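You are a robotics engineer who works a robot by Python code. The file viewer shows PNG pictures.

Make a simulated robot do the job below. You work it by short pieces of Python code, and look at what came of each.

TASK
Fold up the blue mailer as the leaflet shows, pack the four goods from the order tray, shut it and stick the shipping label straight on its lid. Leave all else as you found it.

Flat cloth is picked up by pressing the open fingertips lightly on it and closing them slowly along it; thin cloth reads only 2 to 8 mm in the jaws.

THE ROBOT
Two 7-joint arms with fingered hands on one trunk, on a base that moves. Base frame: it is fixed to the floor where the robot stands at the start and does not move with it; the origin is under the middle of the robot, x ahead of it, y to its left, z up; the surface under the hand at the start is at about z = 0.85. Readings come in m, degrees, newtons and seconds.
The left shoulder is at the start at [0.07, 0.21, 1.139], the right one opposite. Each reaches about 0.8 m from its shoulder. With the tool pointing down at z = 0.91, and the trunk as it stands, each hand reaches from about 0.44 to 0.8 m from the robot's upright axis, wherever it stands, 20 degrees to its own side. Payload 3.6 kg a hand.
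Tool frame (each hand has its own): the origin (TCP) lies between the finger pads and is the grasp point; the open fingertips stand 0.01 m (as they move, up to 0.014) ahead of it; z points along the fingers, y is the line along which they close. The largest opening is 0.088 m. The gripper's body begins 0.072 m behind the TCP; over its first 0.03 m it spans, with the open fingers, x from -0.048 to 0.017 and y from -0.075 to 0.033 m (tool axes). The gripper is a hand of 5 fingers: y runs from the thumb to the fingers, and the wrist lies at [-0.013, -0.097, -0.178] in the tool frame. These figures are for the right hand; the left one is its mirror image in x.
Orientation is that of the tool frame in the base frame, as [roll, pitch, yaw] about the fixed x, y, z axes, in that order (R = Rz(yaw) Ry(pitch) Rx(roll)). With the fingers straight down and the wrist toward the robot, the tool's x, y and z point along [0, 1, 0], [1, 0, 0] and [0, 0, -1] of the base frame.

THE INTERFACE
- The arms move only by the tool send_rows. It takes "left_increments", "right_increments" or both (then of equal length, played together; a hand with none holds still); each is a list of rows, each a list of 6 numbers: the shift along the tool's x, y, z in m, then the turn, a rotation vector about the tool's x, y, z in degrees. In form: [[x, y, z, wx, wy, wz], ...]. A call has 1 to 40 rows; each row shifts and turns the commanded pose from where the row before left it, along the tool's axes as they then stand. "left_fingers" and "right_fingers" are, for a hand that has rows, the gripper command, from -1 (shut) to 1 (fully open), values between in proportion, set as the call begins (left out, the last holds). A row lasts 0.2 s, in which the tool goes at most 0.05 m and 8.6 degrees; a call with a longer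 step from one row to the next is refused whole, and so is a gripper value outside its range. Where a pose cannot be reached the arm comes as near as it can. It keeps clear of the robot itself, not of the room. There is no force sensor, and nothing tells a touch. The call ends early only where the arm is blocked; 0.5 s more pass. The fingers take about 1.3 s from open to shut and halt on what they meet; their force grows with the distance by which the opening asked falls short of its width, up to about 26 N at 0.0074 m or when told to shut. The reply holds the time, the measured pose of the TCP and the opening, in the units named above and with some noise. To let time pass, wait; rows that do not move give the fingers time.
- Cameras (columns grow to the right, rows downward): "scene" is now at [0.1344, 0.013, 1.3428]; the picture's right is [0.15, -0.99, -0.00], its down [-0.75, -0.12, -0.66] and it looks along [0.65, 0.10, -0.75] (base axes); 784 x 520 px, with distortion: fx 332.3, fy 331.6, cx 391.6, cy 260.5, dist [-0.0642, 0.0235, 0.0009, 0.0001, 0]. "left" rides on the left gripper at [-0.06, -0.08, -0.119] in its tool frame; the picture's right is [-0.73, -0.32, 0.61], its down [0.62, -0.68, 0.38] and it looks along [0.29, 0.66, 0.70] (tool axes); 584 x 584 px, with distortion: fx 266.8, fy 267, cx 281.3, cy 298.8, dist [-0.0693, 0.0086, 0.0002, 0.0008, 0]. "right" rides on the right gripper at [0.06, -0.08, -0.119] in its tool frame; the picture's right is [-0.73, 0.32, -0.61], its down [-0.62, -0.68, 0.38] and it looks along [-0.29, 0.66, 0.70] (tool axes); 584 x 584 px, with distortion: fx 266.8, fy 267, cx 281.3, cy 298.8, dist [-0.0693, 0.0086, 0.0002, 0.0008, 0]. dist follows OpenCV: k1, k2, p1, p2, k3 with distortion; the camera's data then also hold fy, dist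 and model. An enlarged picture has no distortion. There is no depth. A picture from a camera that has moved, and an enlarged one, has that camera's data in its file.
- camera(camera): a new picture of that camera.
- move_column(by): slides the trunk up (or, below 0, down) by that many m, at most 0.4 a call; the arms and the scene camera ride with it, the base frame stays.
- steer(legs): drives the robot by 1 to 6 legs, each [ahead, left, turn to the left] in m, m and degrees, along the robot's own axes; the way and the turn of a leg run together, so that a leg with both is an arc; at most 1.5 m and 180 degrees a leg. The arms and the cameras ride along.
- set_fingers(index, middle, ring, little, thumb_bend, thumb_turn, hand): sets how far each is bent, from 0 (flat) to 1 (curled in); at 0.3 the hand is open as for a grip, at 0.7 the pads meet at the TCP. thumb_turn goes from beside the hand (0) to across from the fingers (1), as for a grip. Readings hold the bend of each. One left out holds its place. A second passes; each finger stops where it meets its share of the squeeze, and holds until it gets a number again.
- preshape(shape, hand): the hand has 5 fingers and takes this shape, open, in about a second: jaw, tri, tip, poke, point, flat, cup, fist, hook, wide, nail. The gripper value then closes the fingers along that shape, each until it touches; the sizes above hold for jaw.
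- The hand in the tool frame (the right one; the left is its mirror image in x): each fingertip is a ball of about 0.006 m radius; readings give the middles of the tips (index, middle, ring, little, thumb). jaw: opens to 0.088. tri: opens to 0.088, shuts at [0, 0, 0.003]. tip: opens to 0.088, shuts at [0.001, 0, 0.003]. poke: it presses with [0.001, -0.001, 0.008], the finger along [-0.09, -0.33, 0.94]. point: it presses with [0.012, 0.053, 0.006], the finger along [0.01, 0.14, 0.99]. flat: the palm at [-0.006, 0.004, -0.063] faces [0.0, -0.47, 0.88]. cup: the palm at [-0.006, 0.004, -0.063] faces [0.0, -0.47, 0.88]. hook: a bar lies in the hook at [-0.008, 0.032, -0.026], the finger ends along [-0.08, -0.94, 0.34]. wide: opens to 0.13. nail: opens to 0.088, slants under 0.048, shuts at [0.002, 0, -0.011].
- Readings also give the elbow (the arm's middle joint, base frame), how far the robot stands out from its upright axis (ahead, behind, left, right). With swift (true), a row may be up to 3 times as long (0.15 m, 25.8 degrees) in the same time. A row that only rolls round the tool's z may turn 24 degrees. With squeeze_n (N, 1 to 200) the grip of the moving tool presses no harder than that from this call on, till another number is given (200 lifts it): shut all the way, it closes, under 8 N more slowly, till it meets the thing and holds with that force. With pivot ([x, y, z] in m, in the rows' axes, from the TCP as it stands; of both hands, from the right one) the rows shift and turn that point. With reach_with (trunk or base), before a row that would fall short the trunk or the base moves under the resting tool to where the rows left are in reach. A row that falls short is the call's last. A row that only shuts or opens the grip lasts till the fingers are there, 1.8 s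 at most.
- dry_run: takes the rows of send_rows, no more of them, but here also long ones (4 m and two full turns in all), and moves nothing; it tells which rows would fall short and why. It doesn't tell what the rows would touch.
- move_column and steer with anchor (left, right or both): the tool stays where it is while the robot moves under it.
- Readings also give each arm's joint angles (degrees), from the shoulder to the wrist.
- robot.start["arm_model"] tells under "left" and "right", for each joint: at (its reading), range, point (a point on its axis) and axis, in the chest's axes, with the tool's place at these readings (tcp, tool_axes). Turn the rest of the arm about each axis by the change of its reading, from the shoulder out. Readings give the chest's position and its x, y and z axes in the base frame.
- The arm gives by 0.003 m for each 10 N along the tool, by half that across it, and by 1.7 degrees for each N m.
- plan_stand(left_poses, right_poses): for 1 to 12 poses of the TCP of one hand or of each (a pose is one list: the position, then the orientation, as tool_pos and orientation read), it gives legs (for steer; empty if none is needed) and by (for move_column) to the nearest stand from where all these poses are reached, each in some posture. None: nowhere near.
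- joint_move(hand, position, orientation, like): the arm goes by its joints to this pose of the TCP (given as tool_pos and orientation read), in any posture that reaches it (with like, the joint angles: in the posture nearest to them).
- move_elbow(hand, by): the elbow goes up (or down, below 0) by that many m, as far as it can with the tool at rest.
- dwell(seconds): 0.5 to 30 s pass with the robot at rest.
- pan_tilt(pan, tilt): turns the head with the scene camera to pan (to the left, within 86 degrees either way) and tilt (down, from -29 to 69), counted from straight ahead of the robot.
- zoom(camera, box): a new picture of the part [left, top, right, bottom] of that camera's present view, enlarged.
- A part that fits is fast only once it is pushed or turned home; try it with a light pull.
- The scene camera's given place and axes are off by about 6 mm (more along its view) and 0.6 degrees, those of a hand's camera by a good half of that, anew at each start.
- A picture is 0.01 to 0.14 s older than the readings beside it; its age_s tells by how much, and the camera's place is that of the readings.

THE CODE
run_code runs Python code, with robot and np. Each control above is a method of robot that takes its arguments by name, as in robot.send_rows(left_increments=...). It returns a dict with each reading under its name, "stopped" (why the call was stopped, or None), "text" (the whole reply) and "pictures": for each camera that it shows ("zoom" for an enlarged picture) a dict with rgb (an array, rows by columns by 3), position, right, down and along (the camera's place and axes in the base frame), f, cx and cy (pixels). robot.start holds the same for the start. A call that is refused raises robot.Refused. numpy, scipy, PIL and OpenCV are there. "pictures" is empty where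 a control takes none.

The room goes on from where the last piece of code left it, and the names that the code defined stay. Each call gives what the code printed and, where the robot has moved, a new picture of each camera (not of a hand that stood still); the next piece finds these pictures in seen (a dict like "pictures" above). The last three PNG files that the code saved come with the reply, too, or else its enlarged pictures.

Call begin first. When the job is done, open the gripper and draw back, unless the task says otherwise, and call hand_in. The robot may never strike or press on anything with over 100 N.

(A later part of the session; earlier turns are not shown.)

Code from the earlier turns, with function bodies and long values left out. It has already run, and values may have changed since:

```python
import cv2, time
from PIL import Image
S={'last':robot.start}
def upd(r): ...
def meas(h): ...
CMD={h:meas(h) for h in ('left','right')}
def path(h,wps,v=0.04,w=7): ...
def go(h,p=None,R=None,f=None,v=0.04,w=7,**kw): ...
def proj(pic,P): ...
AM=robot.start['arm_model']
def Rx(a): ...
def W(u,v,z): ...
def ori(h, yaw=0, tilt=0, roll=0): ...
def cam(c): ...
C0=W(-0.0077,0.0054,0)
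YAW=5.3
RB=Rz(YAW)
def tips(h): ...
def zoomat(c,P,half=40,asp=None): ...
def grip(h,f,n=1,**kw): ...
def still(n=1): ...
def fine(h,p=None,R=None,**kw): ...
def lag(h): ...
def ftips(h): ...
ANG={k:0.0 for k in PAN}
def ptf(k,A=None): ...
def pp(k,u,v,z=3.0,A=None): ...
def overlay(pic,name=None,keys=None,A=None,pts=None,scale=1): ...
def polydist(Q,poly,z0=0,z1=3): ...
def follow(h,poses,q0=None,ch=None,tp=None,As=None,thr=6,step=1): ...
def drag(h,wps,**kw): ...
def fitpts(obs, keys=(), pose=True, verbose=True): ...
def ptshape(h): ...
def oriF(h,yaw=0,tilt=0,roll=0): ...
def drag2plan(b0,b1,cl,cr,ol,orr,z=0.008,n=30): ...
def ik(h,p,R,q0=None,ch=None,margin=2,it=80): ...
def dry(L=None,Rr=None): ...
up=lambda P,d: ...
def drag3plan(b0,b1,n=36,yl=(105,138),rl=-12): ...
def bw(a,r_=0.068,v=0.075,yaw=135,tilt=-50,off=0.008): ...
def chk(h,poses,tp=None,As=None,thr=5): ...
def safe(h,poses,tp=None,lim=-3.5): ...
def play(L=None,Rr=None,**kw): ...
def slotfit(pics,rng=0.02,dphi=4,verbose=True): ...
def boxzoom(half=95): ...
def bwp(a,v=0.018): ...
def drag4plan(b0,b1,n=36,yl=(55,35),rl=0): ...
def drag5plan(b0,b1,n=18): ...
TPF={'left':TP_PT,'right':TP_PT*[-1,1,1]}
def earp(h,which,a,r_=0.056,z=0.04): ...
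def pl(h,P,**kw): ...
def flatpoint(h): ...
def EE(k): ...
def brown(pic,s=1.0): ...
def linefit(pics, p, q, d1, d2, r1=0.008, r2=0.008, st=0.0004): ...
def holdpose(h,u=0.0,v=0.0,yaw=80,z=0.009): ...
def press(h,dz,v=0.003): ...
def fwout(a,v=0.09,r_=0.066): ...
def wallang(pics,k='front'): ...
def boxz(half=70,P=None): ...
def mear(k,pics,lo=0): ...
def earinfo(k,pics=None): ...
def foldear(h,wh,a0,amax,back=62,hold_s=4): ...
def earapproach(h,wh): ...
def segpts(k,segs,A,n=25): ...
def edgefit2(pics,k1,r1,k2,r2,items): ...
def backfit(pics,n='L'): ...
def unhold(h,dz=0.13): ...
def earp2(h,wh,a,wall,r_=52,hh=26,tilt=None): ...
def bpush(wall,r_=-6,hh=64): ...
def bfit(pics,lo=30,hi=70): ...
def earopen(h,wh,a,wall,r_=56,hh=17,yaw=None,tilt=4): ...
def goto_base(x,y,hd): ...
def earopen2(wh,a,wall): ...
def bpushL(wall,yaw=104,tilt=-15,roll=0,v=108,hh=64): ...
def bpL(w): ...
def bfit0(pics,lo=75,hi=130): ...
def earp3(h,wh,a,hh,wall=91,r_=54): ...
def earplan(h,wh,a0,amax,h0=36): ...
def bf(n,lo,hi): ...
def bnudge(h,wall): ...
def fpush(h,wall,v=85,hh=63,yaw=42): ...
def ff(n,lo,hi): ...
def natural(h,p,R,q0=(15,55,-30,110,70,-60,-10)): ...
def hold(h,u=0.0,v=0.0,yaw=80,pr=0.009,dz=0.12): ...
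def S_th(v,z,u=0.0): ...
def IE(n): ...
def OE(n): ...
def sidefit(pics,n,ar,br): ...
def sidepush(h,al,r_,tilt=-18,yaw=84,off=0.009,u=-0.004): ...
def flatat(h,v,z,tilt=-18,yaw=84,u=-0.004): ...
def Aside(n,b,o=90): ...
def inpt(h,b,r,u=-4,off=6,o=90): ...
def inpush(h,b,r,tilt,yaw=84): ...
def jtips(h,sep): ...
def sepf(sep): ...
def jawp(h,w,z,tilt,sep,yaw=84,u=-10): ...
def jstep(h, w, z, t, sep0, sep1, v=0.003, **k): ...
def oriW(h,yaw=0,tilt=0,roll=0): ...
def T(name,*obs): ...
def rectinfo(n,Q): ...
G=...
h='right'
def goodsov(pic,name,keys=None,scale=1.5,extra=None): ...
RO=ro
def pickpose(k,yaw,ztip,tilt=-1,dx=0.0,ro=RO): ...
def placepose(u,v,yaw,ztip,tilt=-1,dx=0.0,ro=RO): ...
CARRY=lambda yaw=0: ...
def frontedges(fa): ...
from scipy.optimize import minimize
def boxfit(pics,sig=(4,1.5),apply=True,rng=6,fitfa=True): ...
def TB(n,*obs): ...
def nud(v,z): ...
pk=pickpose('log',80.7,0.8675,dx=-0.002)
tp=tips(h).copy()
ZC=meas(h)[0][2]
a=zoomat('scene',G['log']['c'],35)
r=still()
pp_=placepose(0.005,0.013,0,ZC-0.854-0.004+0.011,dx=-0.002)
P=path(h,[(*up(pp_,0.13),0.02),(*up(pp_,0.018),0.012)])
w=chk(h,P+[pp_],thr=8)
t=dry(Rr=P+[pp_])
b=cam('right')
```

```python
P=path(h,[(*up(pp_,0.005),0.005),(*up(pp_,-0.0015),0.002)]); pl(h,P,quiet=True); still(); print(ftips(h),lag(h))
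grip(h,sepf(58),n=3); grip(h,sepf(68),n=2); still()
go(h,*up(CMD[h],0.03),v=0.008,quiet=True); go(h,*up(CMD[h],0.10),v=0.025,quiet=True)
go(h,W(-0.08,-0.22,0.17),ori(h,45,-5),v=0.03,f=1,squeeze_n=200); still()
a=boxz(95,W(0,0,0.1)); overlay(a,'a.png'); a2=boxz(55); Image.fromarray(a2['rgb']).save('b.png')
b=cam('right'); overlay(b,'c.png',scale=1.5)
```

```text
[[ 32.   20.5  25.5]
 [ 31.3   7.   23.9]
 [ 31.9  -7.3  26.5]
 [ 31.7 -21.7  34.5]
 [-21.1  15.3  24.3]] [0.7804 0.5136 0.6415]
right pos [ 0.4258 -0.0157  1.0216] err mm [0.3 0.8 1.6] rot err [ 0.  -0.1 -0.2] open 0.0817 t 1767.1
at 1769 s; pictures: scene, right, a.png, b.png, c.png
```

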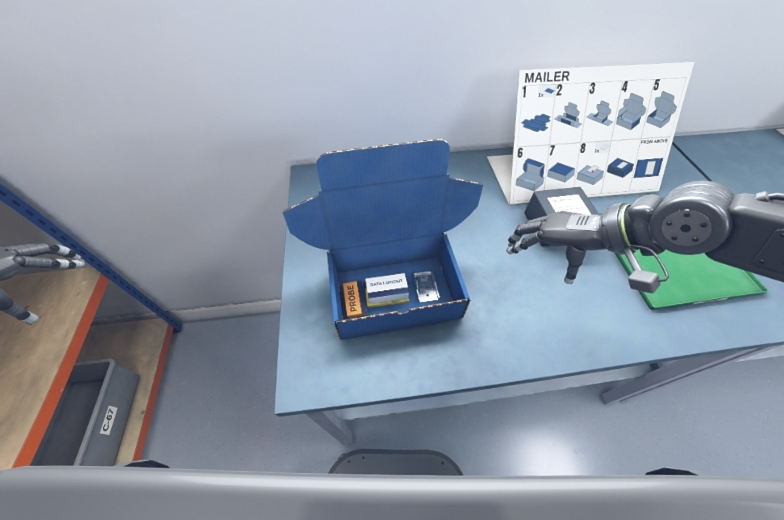

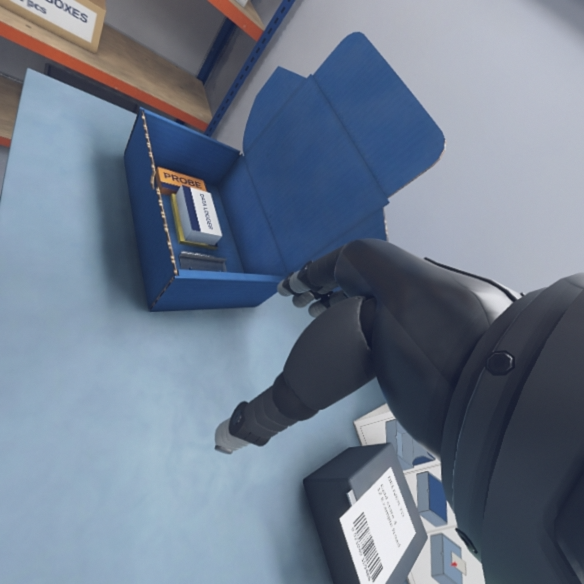

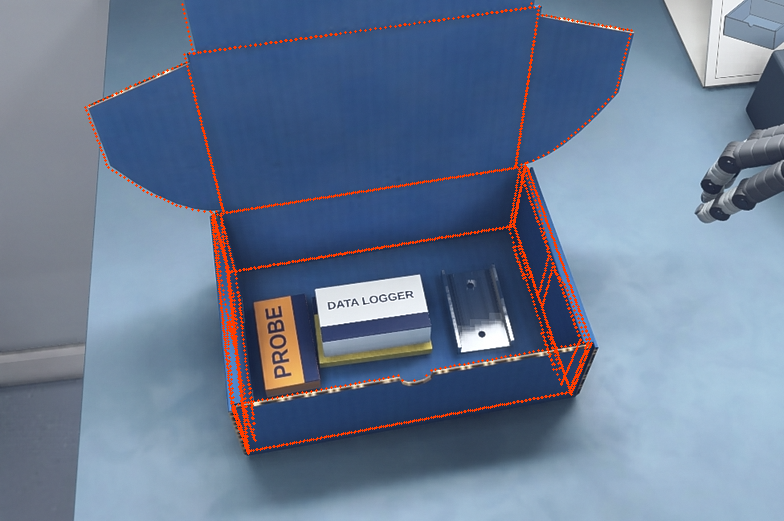

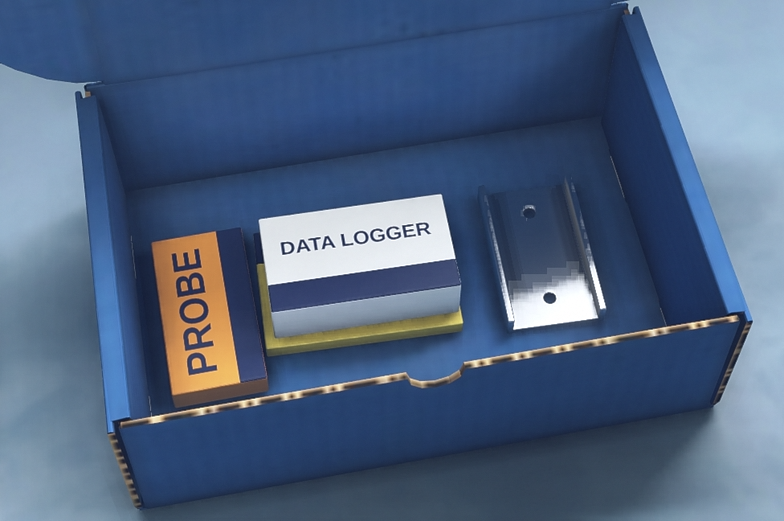

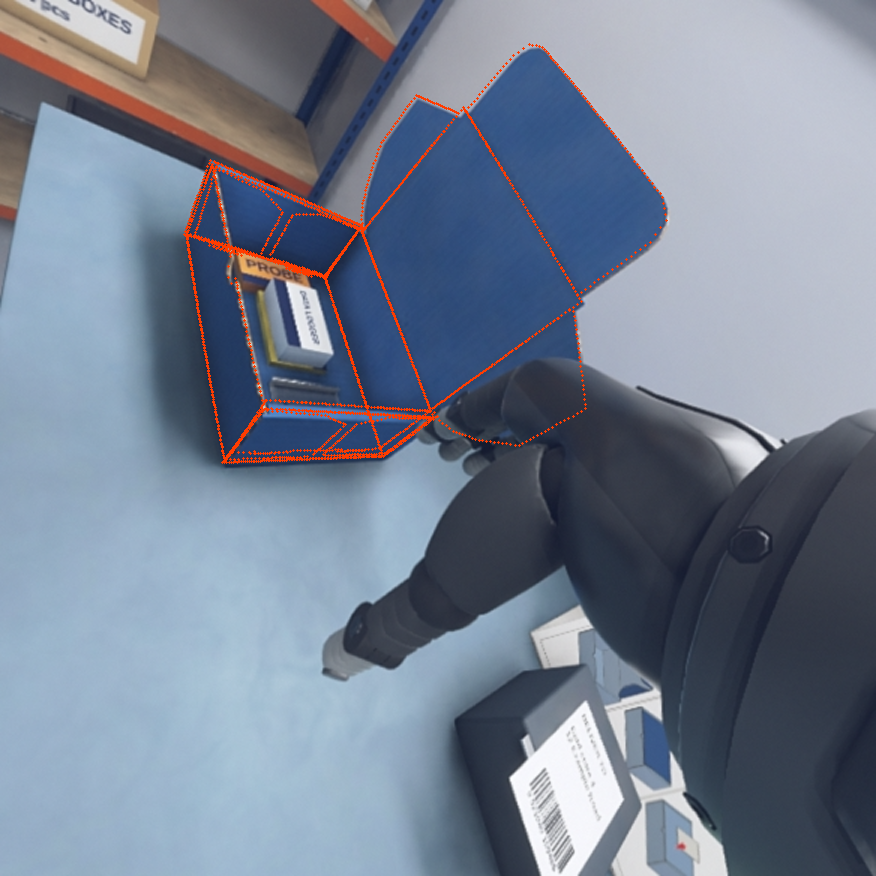

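```python
bp=C0-RB@[0.47,0,0]; print(bp,YAW)
goto_base(bp[0],bp[1],YAW); upd(robot.pan_tilt(pan=0,tilt=45)); still()
a=boxz(110,W(0,0,0.13)); a2=boxz(65,W(-0.03,0,0.04)); boxfit([a2],fitfa=False); overlay(a,'a.png')
print(S['last']['text']); print(TPF)
```

```text
[-0.0006  0.1212  0.85  ] 11.517361177175893
None [-0.0048, 0.1175, 11.7] tips [-0.2079  0.5103  0.1977] [-0.0828 -0.1604  0.1727]
du,dv,dphi,front [-0.59 -1.22 -0.27 90.53] score 36.3
(np.float64(-0.0787), np.float64(0.0213), np.float64(5.95))
t: 1775.3
left_tool_pos: [0.2436, 0.7051, 1.0378]
left_orientation: [164.9, 0.1, 76.2]
left_opening: 0.0868
left_shape: jaw
left_bend: [0.32, 0.3, 0.3, 0.3, 0.3, 0.97]
left_fingertips: [[-0.0054, 0.0458, 0.0025], [0.0089, 0.0491, 0.0034], [0.0225, 0.0496, 0.0011], [0.0352, 0.0478, -0.0156], [0.0001, -0.0513, 0.001]]
left_joint angles: [88.4, 114.2, -103.8, 101.0, 136.3, -40.8, -66.5]
left_elbow: [-0.1324, 0.6057, 1.2641]
right_tool_pos: [0.4582, -0.0136, 1.0215]
right_orientation: [175.1, -0.1, 157.9]
right_opening: 0.0817
right_shape: jaw
right_bend: [0.31, 0.3, 0.3, 0.3, 0.35, 0.97]
right_fingertips: [[0.0044, 0.0483, 0.003], [-0.0088, 0.0509, 0.0043], [-0.023, 0.0503, 0.0003], [-0.0369, 0.0477, -0.0156], [-0.0003, -0.0507, 0.0008]]
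right_joint angles: [104.3, 78.4, -121.2, 124.1, 95.3, -33.2, -18.5]
right_elbow: [0.2528, -0.3421, 1.2761]
trunk travel left (down, up): [-0.803, 0.137]
robot x, y, heading: [-0.0048, 0.1175, 11.6]
stands out: [0.489, 0.267, 0.653, 0.575]
chest position: [-0.0028, 0.1227, 1.2667]
chest axes: [[0.9798, 0.2002, -0.0011], [-0.2002, 0.9798, -0.0005], [0.001, 0.0007, 1.0]]
head pan, tilt: [0.1, 45.1]
{'left': array([[-0.0095,  0.0797, -0.0187],
       [ 0.008 , -0.0061, -0.0485],
       [ 0.0216, -0.0075, -0.053 ],
       [ 0.0318, -0.0084, -0.0558],
       [-0.0154,  0.0256, -0.0224]]), 'right': array([[ 0.0108,  0.0804, -0.0202],
       [-0.0074, -0.006 , -0.0482],
       [-0.021 , -0.0079, -0.0525],
       [-0.0313, -0.0079, -0.0558],
       [ 0.0154,  0.0257, -0.0229]])}
at 1776 s; pictures: scene, right, left, a.png
```

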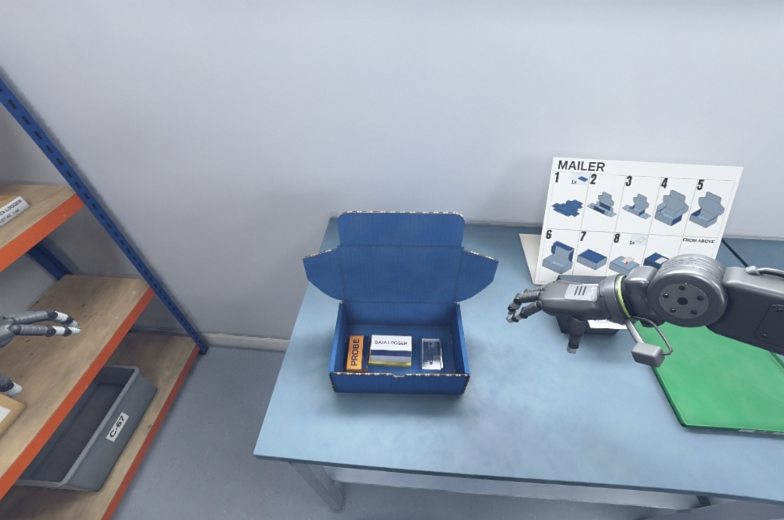

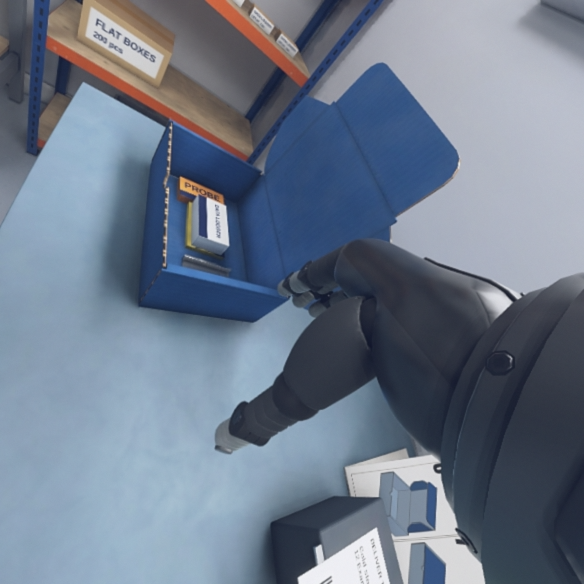

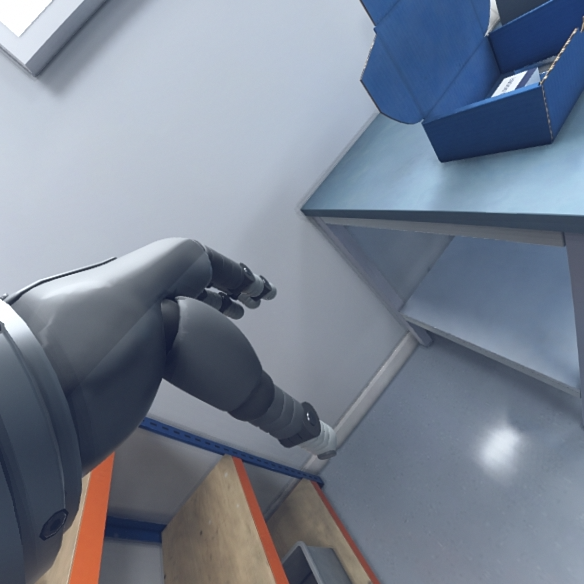

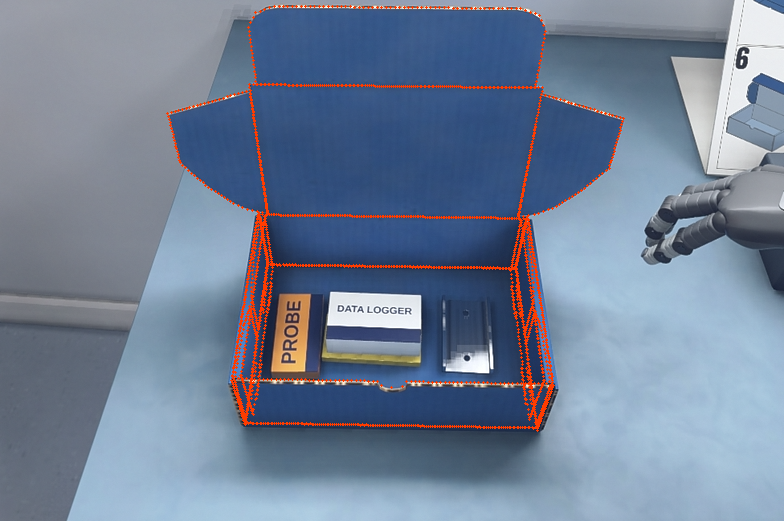

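```python
def Aw(**k):
    A=dict(ANG); A.update(k); return A
def tuckp(h,phi,beta,r=45,v0=70,lid=None,back=0,gam=0):
    s=1 if h=='left' else -1; A=Aw(tuck=phi) if lid is None else Aw(tuck=phi,lid=lid)
    Rk,t=ptf('tuck',A); Rk=RB@Rk; a_,b_,n_=Rk.T; bb=np.radians(beta)
    y=-n_; z=-s*np.cos(bb)*b_-np.sin(bb)*a_; R=np.c_[np.cross(y,z),y,z]@Rx(gam)
    return (pp('tuck',303+r,s*v0,1.5,A)-R@[0,0,0.003]-z*back/1000,R)
def bestik(h,p,R,ch=None,n=12,seed=0):
    rg=np.random.default_rng(seed); m=AM[h]; best=None
    for k in range(n):
        q0=np.array([40,55,-60,90,90,-40,-30.])+rg.normal(0,[30,25,30,20,50,25,50])
        q,e=ik(h,p,R,q0,ch,it=60)
        if e<1e-3:
            mar=np.min(np.minimum(q-m['rng'][:,0],m['rng'][:,1]-q))
            if best is None or mar>best[0]: best=(mar,q)
    return best
h='left'
for beta in (0,25,45,70):
    b_=bestik(h,*tuckp(h,45,beta),n=6)
    print('beta',beta,b_ and round(b_[0]))
    if b_:
        for ph in ((45,20,0),(45,70,95)):
            follow(h,[tuckp(h,f,beta) for f in ph],q0=b_[1],tp=jtips(h,15),As=[Aw(tuck=f) for f in ph],thr=3,step=2)
```

```text
beta 0 34
0 err 0.0 [ 16  11  -5  91 120 -53 -32] {'thumb-tuck': -0.0, 'little-tuck': 1.4, 'ring-tuck': -0.5, 'middle-tuck': -0.5, 'index-tuck': -0.5}
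2 err 0.0 [ 25  31 -23 101  91 -35  45] {'thumb-tuck': -0.0, 'little-tuck': 1.4, 'ring-tuck': -0.5, 'middle-tuck': -0.5, 'index-tuck': -0.5}
0 err 0.0 [ 16  11  -5  91 120 -53 -32] {'thumb-tuck': -0.0, 'little-tuck': 1.4, 'ring-tuck': -0.5, 'middle-tuck': -0.5, 'index-tuck': -0.5}
2 err 8.5 [  32   23  -32   66  162  -79 -105] {'thumb-tuck': -0.0, 'little-tuck': 1.4, 'ring-tuck': -0.5, 'middle-tuck': -0.5, 'index-tuck': -0.5, 'palm-lfL': -3.9, 'wrist-lfL': -2.1}
beta 25 33
0 err 0.0 [ 22  43 -34 111 113  -8 -20] {'thumb-tuck': -0.0, 'little-tuck': 1.4, 'ring-tuck': -0.5, 'middle-tuck': -0.5, 'index-tuck': -0.5}
2 err 0.0 [ 103   50 -121  105  123    0   48] {'thumb-tuck': -0.0, 'little-tuck': 1.4, 'ring-tuck': -0.5, 'middle-tuck': -0.5, 'index-tuck': -0.5}
0 err 0.0 [ 22  43 -34 111 113  -8 -20] {'thumb-tuck': -0.0, 'little-tuck': 1.4, 'ring-tuck': -0.5, 'middle-tuck': -0.5, 'index-tuck': -0.5}
2 err 0.0 [  12    4    1   85  131  -68 -100] {'thumb-tuck': -0.0, 'little-tuck': 1.4, 'ring-tuck': -0.5, 'middle-tuck': -0.5, 'index-tuck': -0.5}
beta 45 21
0 err 0.0 [ 13  27 -19 123  34 -34  33] {'thumb-tuck': -0.0, 'little-tuck': 1.4, 'ring-tuck': -0.5, 'middle-tuck': -0.5, 'index-tuck': -0.5}
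2 err 0.0 [ 54  40 -45 106  63 -62  67] {'thumb-tuck': -0.0, 'little-tuck': 1.4, 'ring-tuck': -0.5, 'middle-tuck': -0.5, 'index-tuck': -0.5}
0 err 0.0 [ 13  27 -19 123  34 -34  33] {'thumb-tuck': -0.0, 'little-tuck': 1.4, 'ring-tuck': -0.5, 'middle-tuck': -0.5, 'index-tuck': -0.5}
2 err 0.0 [ 13  32 -37  98  20  41  16] {'thumb-tuck': -0.0, 'little-tuck': 1.4, 'ring-tuck': -0.5, 'middle-tuck': -0.5, 'index-tuck': -0.5}
beta 70 13
0 err 0.0 [ 16  17 -25 131  -1 -59  38] {'thumb-tuck': -0.0, 'little-tuck': 2.1, 'ring-tuck': -0.5, 'middle-tuck': -0.5, 'index-tuck': -0.5}
2 err 0.0 [ 90  40 -85 104  67 -65  75] {'thumb-tuck': -0.0, 'little-tuck': 2.1, 'ring-tuck': -0.5, 'middle-tuck': -0.5, 'index-tuck': -0.5}
0 err 0.0 [ 16  17 -25 131  -1 -59  38] {'thumb-tuck': -0.0, 'little-tuck': 2.1, 'ring-tuck': -0.5, 'middle-tuck': -0.5, 'index-tuck': -0.5}
2 err 0.0 [ -7  -4  -9 105 -24  31  24] {'thumb-tuck': -0.0, 'little-tuck': 2.1, 'ring-tuck': -0.5, 'middle-tuck': -0.5, 'index-tuck': -0.5}
at 1776 s; pictures: none, as the robot has not moved
```

```python
h='left'; BE=28
pre=tuckp(h,0,BE,back=130)
mid=(W(-0.02,0.40,0.30),pre[1])
P=path(h,[(*mid,0.03),(*pre,0.02)]); print(chk(h,P,thr=20))
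t=dry(L=P[::2]+[pre,tuckp(h,0,BE)]+[tuckp(h,f,BE) for f in (15,30,45,60,75,90,100)])
follow(h,P+[tuckp(h,0,BE)]+[tuckp(h,f,BE) for f in range(10,101,10)],step=4,thr=-1)
```

```text
{}
every row is in reach
left fingertips at the last pose, as now bent (base frame): [[0.478, 0.286, 1.121], [0.488, 0.295, 1.126], [0.498, 0.305, 1.127], [0.497, 0.326, 1.126], [0.491, 0.293, 1.025]]
0 err 0.0 [  97  112 -107  100  131  -46  -55] {}
4 err 0.0 [ 103  104 -108   95  137  -54  -29] {}
8 err 0.0 [ 100   96 -106   92  150  -55   -9] {}
12 err 0.0 [ 86  90 -91  97 151 -46   2] {}
16 err 0.0 [ 60  81 -60 101 135 -41  19] {}
20 err 0.0 [ 52  67 -43 101 110 -44  41] {}
24 err 0.0 [ 50  51 -54 110  66 -28  69] {}
28 err 0.0 [ 26  47 -42 112  31   4  59] {'ring-tuck': -4.5, 'middle-tuck': -6.5}
32 err 0.0 [ 22  37 -43  91  12  47  41] {}
33 err 0.0 [ 24  33 -42  83   7  58  37] {}
at 1778 s; pictures: scene
```

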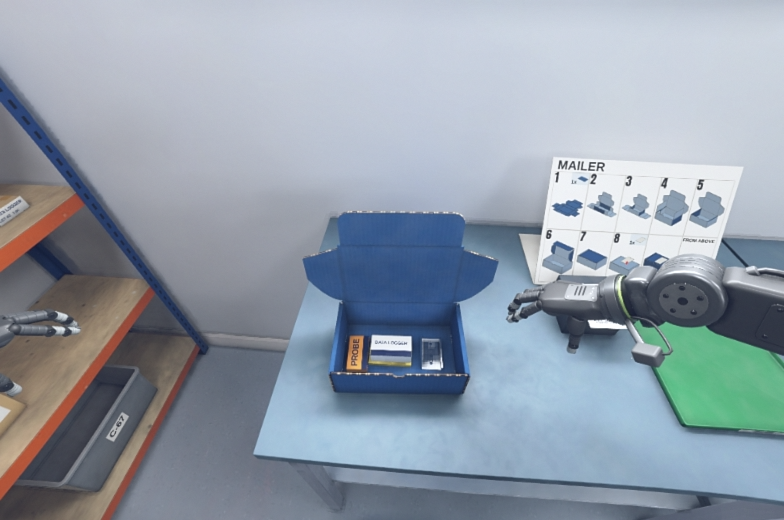

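```python
pl(h,P,lf=sepf(60))
P=path(h,[(*tuckp(h,0,BE,back=60),0.015),(*tuckp(h,0,BE),0.008)]); w=chk(h,P,thr=6); print(w); assert not w
pl(h,P); fine(h); print(S['last']['left_joint angles'],ftips(h))
a=zoomat('scene',pp('tuck',330,60),70); overlay(a,'a.png'); c=cam('left'); overlay(c,'c.png',scale=1.5)
```

```text
left pos [0.5158 0.4151 1.1857] err mm [ 0.4 -0.8 -0.5] rot err [ 0.2 -0.1 -0.1] open 0.0468 t 1785.4
{}
left pos [0.5352 0.3021 1.1253] err mm [ 1.1 -0.5  0. ] rot err [ 0.2 -0.1 -0. ] open 0.0468 t 1788.9
left pos [0.5345 0.3027 1.1253] err mm [0.4 0.1 0. ] rot err [-0.2  0.1 -0.1] open 0.0468 t 1791.4
[95.7, 52.9, -110.7, 105.9, 79.7, -7.8, 85.1] [[122.   66.3 275.3]
 [119.7  74.  263.6]
 [118.5  83.  253.6]
 [119.7  96.4 246.6]
 [ 60.6  71.3 275.6]]
at 1792 s; pictures: scene, left, a.png, c.png
```

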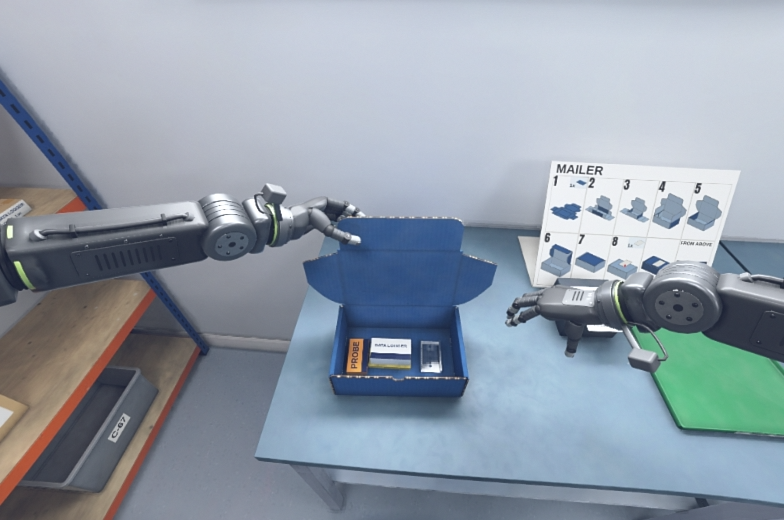

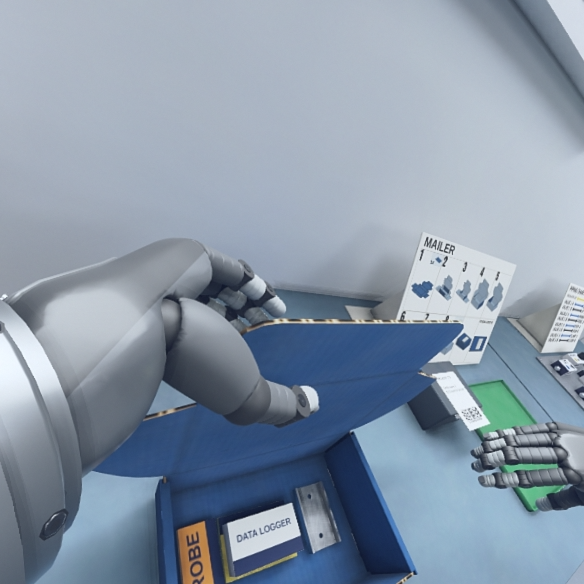

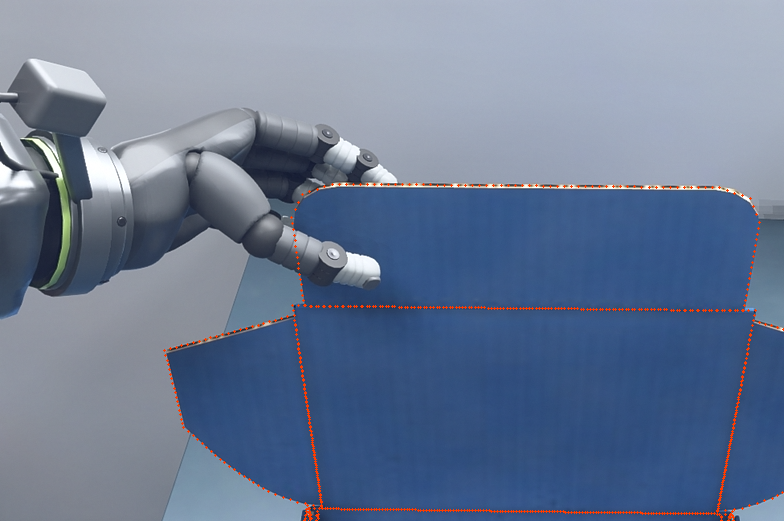

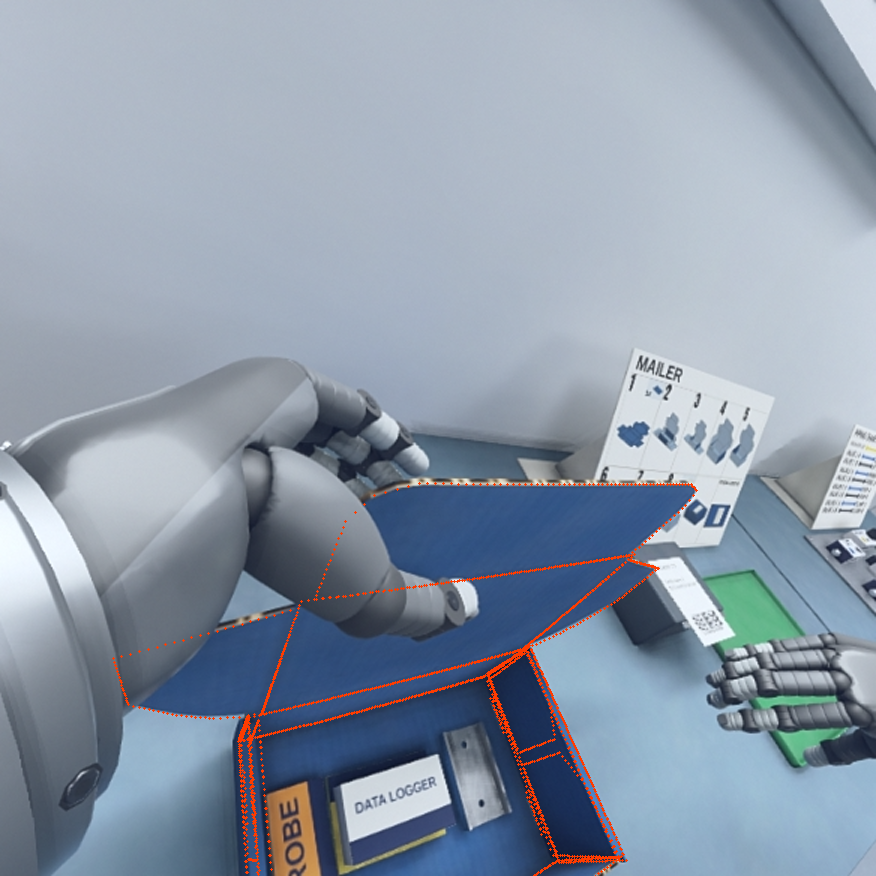

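```python
dry(L=[tuckp(h,f,BE) for f in range(5,101,5)])
for s_ in (40,24): grip(h,sepf(s_),n=3)
grip(h,-1,n=3); r=still(); print(r['left_opening'],ftips(h))
P=path(h,[(*tuckp(h,f,BE),0.004) for f in range(3,46,3)],w=3.1); pl(h,P); r=still(); print(r['left_opening'],S['last']['left_joint angles'],ftips(h),lag(h))
ANG['tuck']=45
a=boxz(110,W(0,0,0.15)); overlay(a,'a.png'); b=cam('right'); overlay(b,'b.png',scale=1.5)
```

```text
every row is in reach
left fingertips at the last pose, as now bent (base frame): [[0.48, 0.287, 1.105], [0.49, 0.297, 1.106], [0.499, 0.308, 1.108], [0.503, 0.322, 1.108], [0.489, 0.293, 1.046]]
0.0 [[ 94.7  66.5 277.1]
 [ 94.9  74.9 266.7]
 [ 92.4  83.  254.2]
 [ 91.7  98.6 247.7]
 [ 85.1  70.6 275.2]]
left pos [0.4987 0.2948 1.1203] err mm [-2.1 -1.2  5.7] rot err [-0.2  0.  -0.1] open 0.0 t 1803.5
0.0 [27.6, 48.8, -43.1, 113.7, 3.4, -0.6, 92.7] [[ 57.1  64.5 277.5]
 [ 62.7  74.  265.1]
 [ 66.   83.  255.4]
 [ 71.   98.6 250.8]
 [ 50.5  70.3 270.2]] [-2.2238 -0.7042  5.5616]
at 1805 s; pictures: scene, left, a.png, b.png
```

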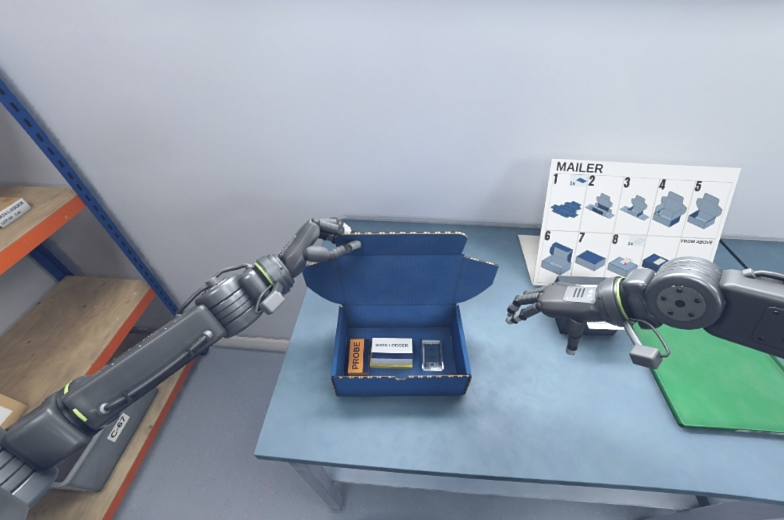

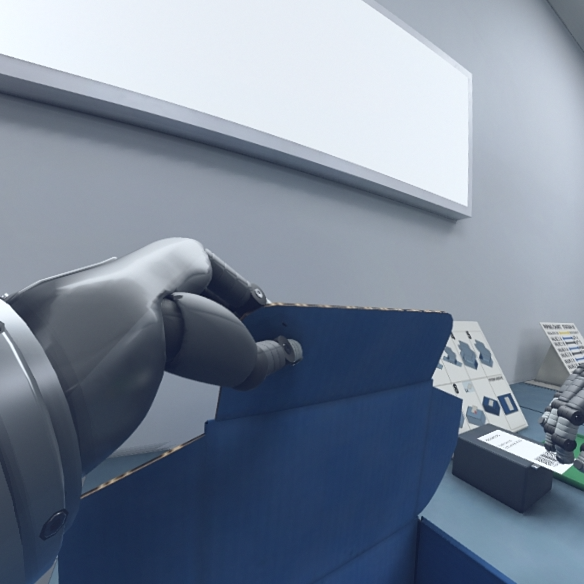

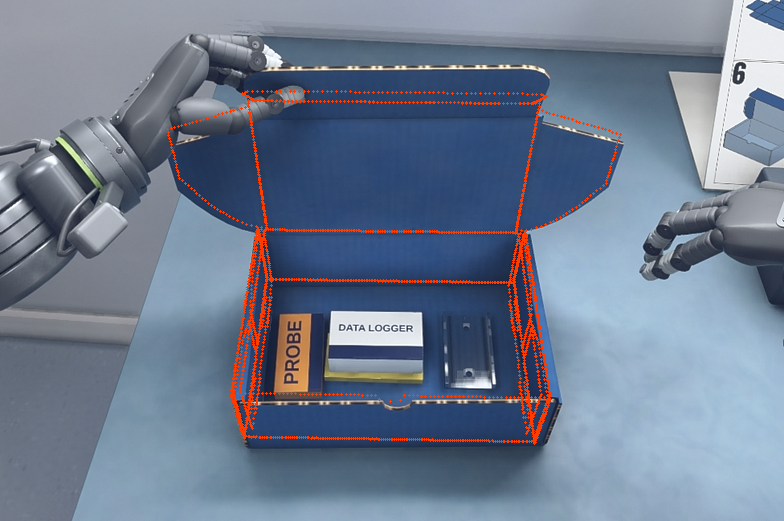

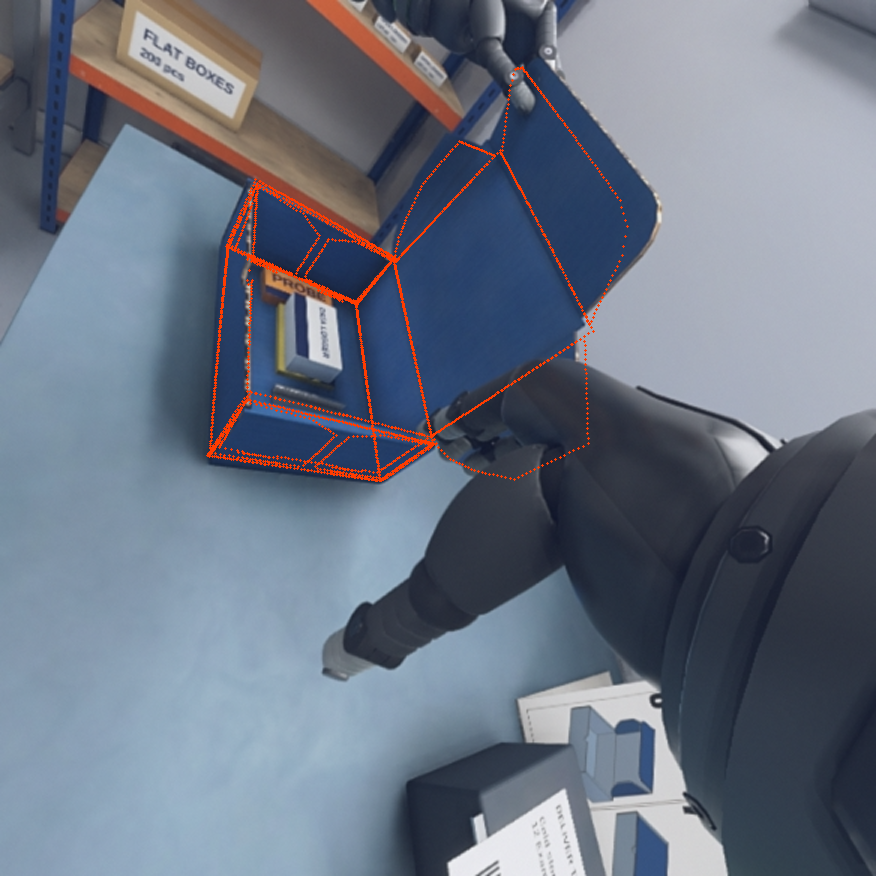

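```python
TE=[((373.5,-85),(373.5,85)),((355,-105),(368,-99)),((355,105),(368,99)),((305,-105),(355,-105))]
def LFE(n):
    s=1 if n=='L' else -1; return [((297,s*110.5),(273,s*177.5))]
def lidfit(pics,keys=('lid','tuck'),span=20,flaps=True,sig=(4,1.5)):
    def Qs(A):
        Q=[segpts('tuck',TE[:1],A,50),segpts('tuck',TE[1:3],A,5)]
        if flaps: Q+=[segpts('lf'+n,LFE(n),A,20) for n in 'LR']
        return np.vstack(Q)
    def sc(x,bs):
        Q=Qs(Aw(**dict(zip(keys,x)))); t=0
        for p,b_ in zip(pics,bs):
            uv=proj(p,Q).astype(np.float32); t+=cv2.remap(b_,uv[:,0:1],uv[:,1:2],cv2.INTER_LINEAR).mean()
        return -t
    bs=[brown(p,sig[0]) for p in pics]; x0=np.array([ANG[k] for k in keys],float); rg=np.random.default_rng(0)
    sp=np.array([span/2 if k=='lid' else span for k in keys])
    c=sorted([x0]+[x0+rg.uniform(-1,1,len(keys))*sp for _ in range(150)],key=lambda x:sc(x,bs))[:4]
    rs=[minimize(sc,x,args=(bs,),method='Nelder-Mead',options=dict(initial_simplex=np.vstack([x,x+np.eye(len(keys))*3]),xatol=0.2,fatol=0.02)) for x in c]
    x=min(rs,key=lambda r:r.fun).x; bs=[brown(p,sig[1]) for p in pics]
    r=minimize(sc,x,args=(bs,),method='Nelder-Mead',options=dict(initial_simplex=np.vstack([x,x+np.eye(len(keys))*1]),xatol=0.1,fatol=0.02))
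    ANG.update({k:float(round(v,1)) for k,v in zip(keys,r.x)}); print({k:ANG[k] for k in keys},'score',round(-r.fun,1))
a2=boxz(65,W(-0.03,0,0.04)); boxfit([a2],fitfa=False)
c=cam('left'); ANG['tuck']=28; ANG['lid']=2; lidfit([a,b,c])
overlay(a,'a.png'); overlay(c,'c.png',scale=1.5); print(S['last']['left_elbow'])
```

```text
du,dv,dphi,front [-3.28 -2.71  1.53 90.56] score 35.0
(np.float64(-0.0817), np.float64(0.0183), np.float64(7.48))
{'lid': 2.9, 'tuck': 15.8} score 55.6
[0.0969, 0.576, 1.0885]
at 1808 s; pictures: a.png, c.png
```

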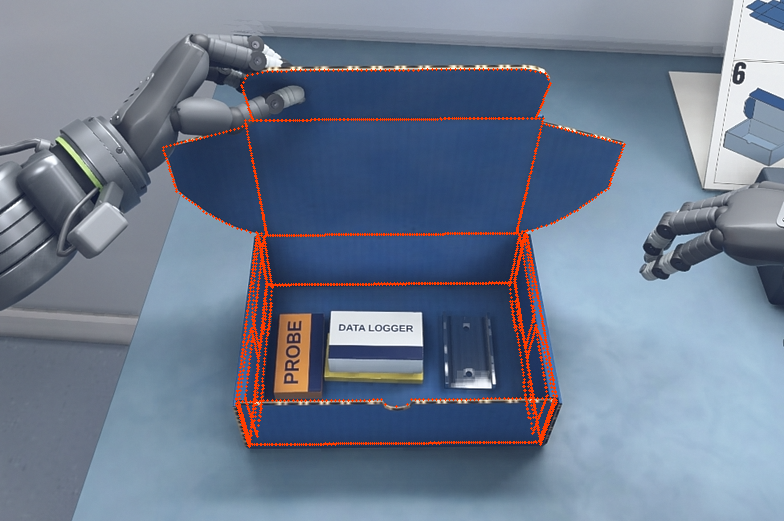

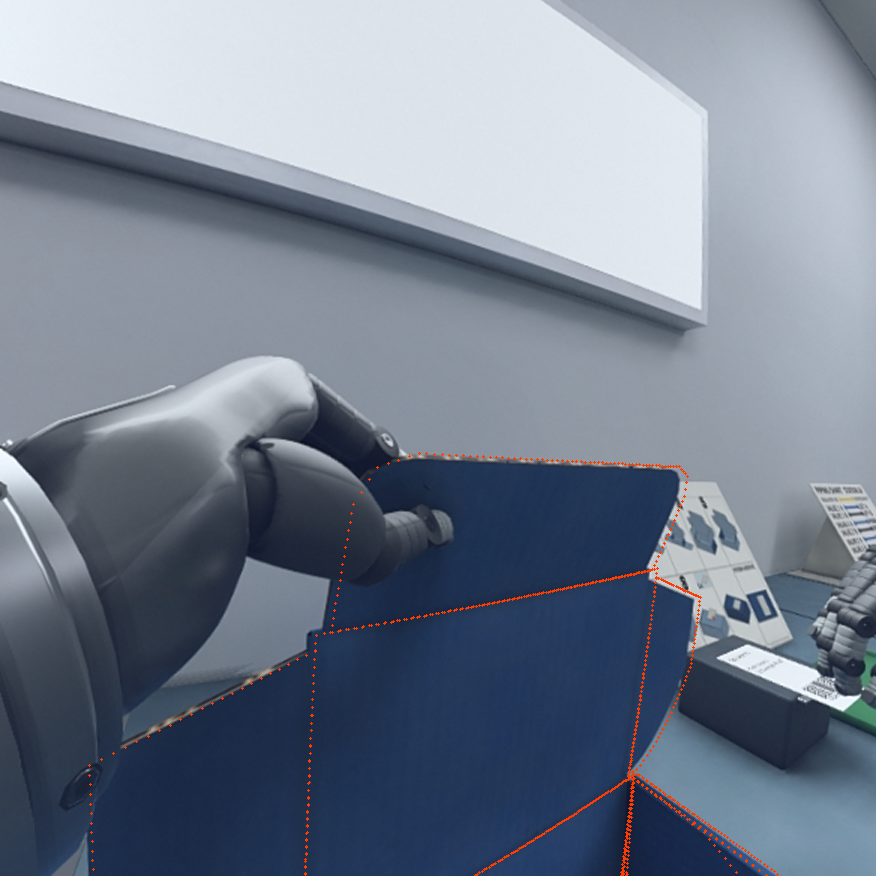

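```python
h='left'
for f in (48,54,60,66):
    P=path(h,[(*tuckp(h,f,BE,lid=-2),0.002)],w=2); pl(h,P,quiet=True); r=still(); print(f,np.round(lag(h),1),ftips(h)[[0,4]].tolist())
a=boxz(110,W(0,0,0.15)); b=cam('right'); c=cam('left'); a2=boxz(65,W(-0.03,0,0.04)); boxfit([a2],fitfa=False)
ANG['tuck']=55; ANG['lid']=-2; lidfit([a,b,c],span=30)
overlay(a,'a.png'); overlay(c,'c.png',scale=1.5); print(S['last']['left_joint angles'])
```

```text
48 [-2.4 -0.2  5.8] [[51.3, 65.1, 275.9], [45.6, 70.7, 267.0]]
54 [-3.3  0.9  6.1] [[46.4, 66.2, 272.9], [41.6, 71.9, 263.5]]
60 [-2.9  0.6  4.7] [[43.0, 65.9, 267.7], [39.3, 71.5, 257.8]]
66 [-2.6  0.4  3.2] [[39.6, 65.7, 260.7], [38.2, 71.7, 250.9]]
du,dv,dphi,front [ 0.18  0.14 -0.01 90.56] score 33.0
(np.float64(-0.0815), np.float64(0.0185), np.float64(7.47))
{'lid': 1.7, 'tuck': 51.6} score 50.0
[10.1, 33.9, -26.1, 108.6, -14.6, 19.4, 79.6]
at 1819 s; pictures: scene, left, a.png, c.png
```

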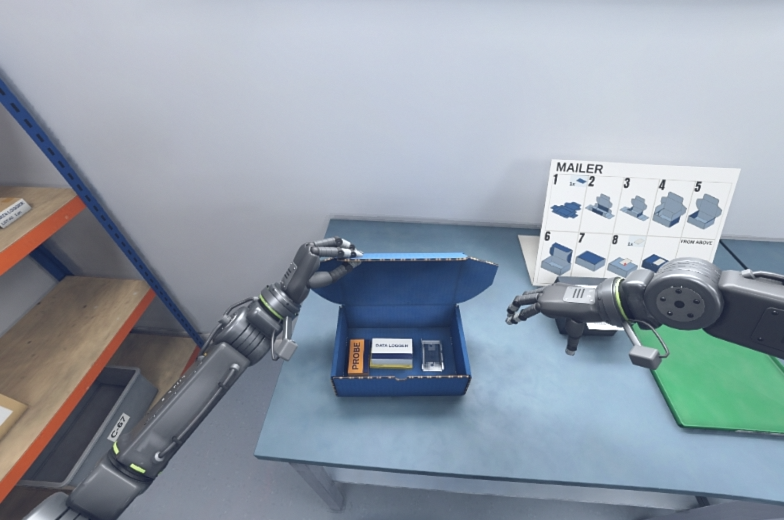

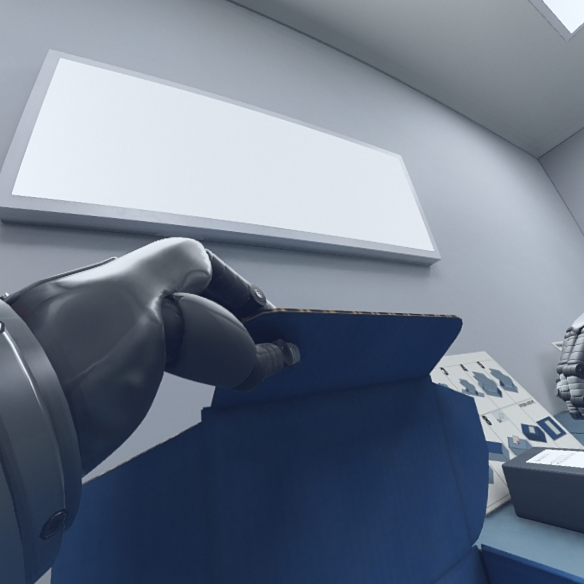

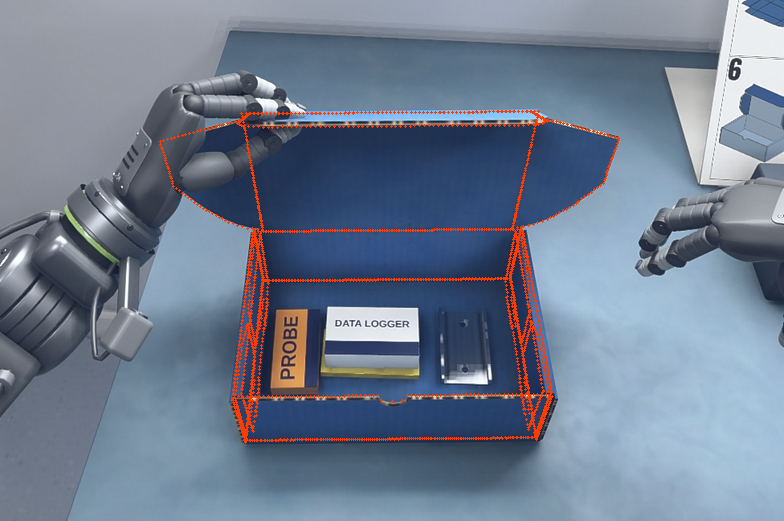

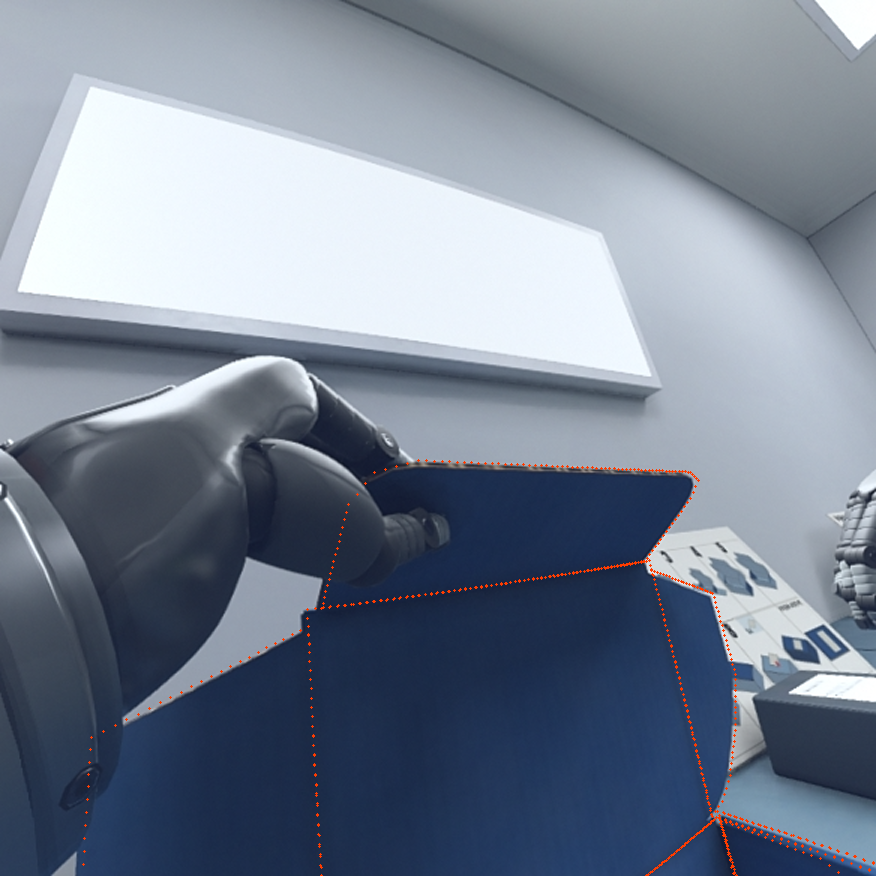

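```python
PP=[tuckp(h,f,BE,lid=-3) for f in range(70,103,4)]
follow(h,PP,As=[Aw(tuck=f-6,lid=0) for f in range(70,103,4)],thr=8,step=4); dry(L=PP)
for f in (74,82,90,98):
    P=path(h,[(*tuckp(h,f,BE,lid=-3),0.002)],w=2); pl(h,P,quiet=True); r=still(); print(f,np.round(lag(h),1),ftips(h)[[0,4]].tolist())
a=boxz(110,W(0,0,0.15)); b=cam('right'); c=cam('left')
ANG['tuck']=90; ANG['lid']=0; lidfit([a,b,c],span=20)
overlay(a,'a.png'); overlay(c,'c.png',scale=1.5); print(S['last']['left_joint angles'],S['last']['left_elbow'])
```

```text
0 err 0.0 [ 11  32 -26 105 -15  23  77] {'little-lid': 6.2, 'thumb-tuck': -5.0, 'little-tuck': -3.3, 'ring-tuck': -3.5, 'middle-tuck': -1.4, 'index-tuck': -1.3}
4 err 0.0 [ 10  25 -22  95 -17  42  64] {'little-lid': 4.8, 'thumb-tuck': -2.9, 'little-tuck': -5.4, 'ring-tuck': -5.6, 'middle-tuck': -3.5, 'index-tuck': -3.4}
8 err 0.0 [ 15  23 -25  82 -13  61  48] {'little-lid': 4.3, 'thumb-tuck': -0.7, 'little-tuck': -6.0, 'ring-tuck': -6.0, 'middle-tuck': -5.7, 'index-tuck': -5.5}
every row is in reach
left fingertips at the last pose, as now bent (base frame): [[0.477, 0.283, 1.08], [0.488, 0.294, 1.08], [0.494, 0.305, 1.081], [0.501, 0.323, 1.08], [0.481, 0.288, 1.07]]
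74 [-1.5 -0.6  3. ] [[40.7, 65.6, 255.7], [39.9, 70.1, 245.6]]
82 [-1.   0.4  2.3] [[37.9, 67.5, 247.3], [39.5, 71.2, 236.3]]
90 [-0.8 -0.1  2.2] [[36.3, 67.0, 240.4], [39.5, 70.7, 229.8]]
98 [-0.8 -0.9  1.7] [[35.5, 66.2, 233.0], [40.2, 69.9, 223.0]]
{'lid': -1.1, 'tuck': 58.8} score 22.3
[11.9, 20.6, -20.1, 87.2, -19.2, 56.5, 54.9] [0.0857, 0.4539, 0.9921]
at 1830 s; pictures: scene, left, a.png, c.png
```

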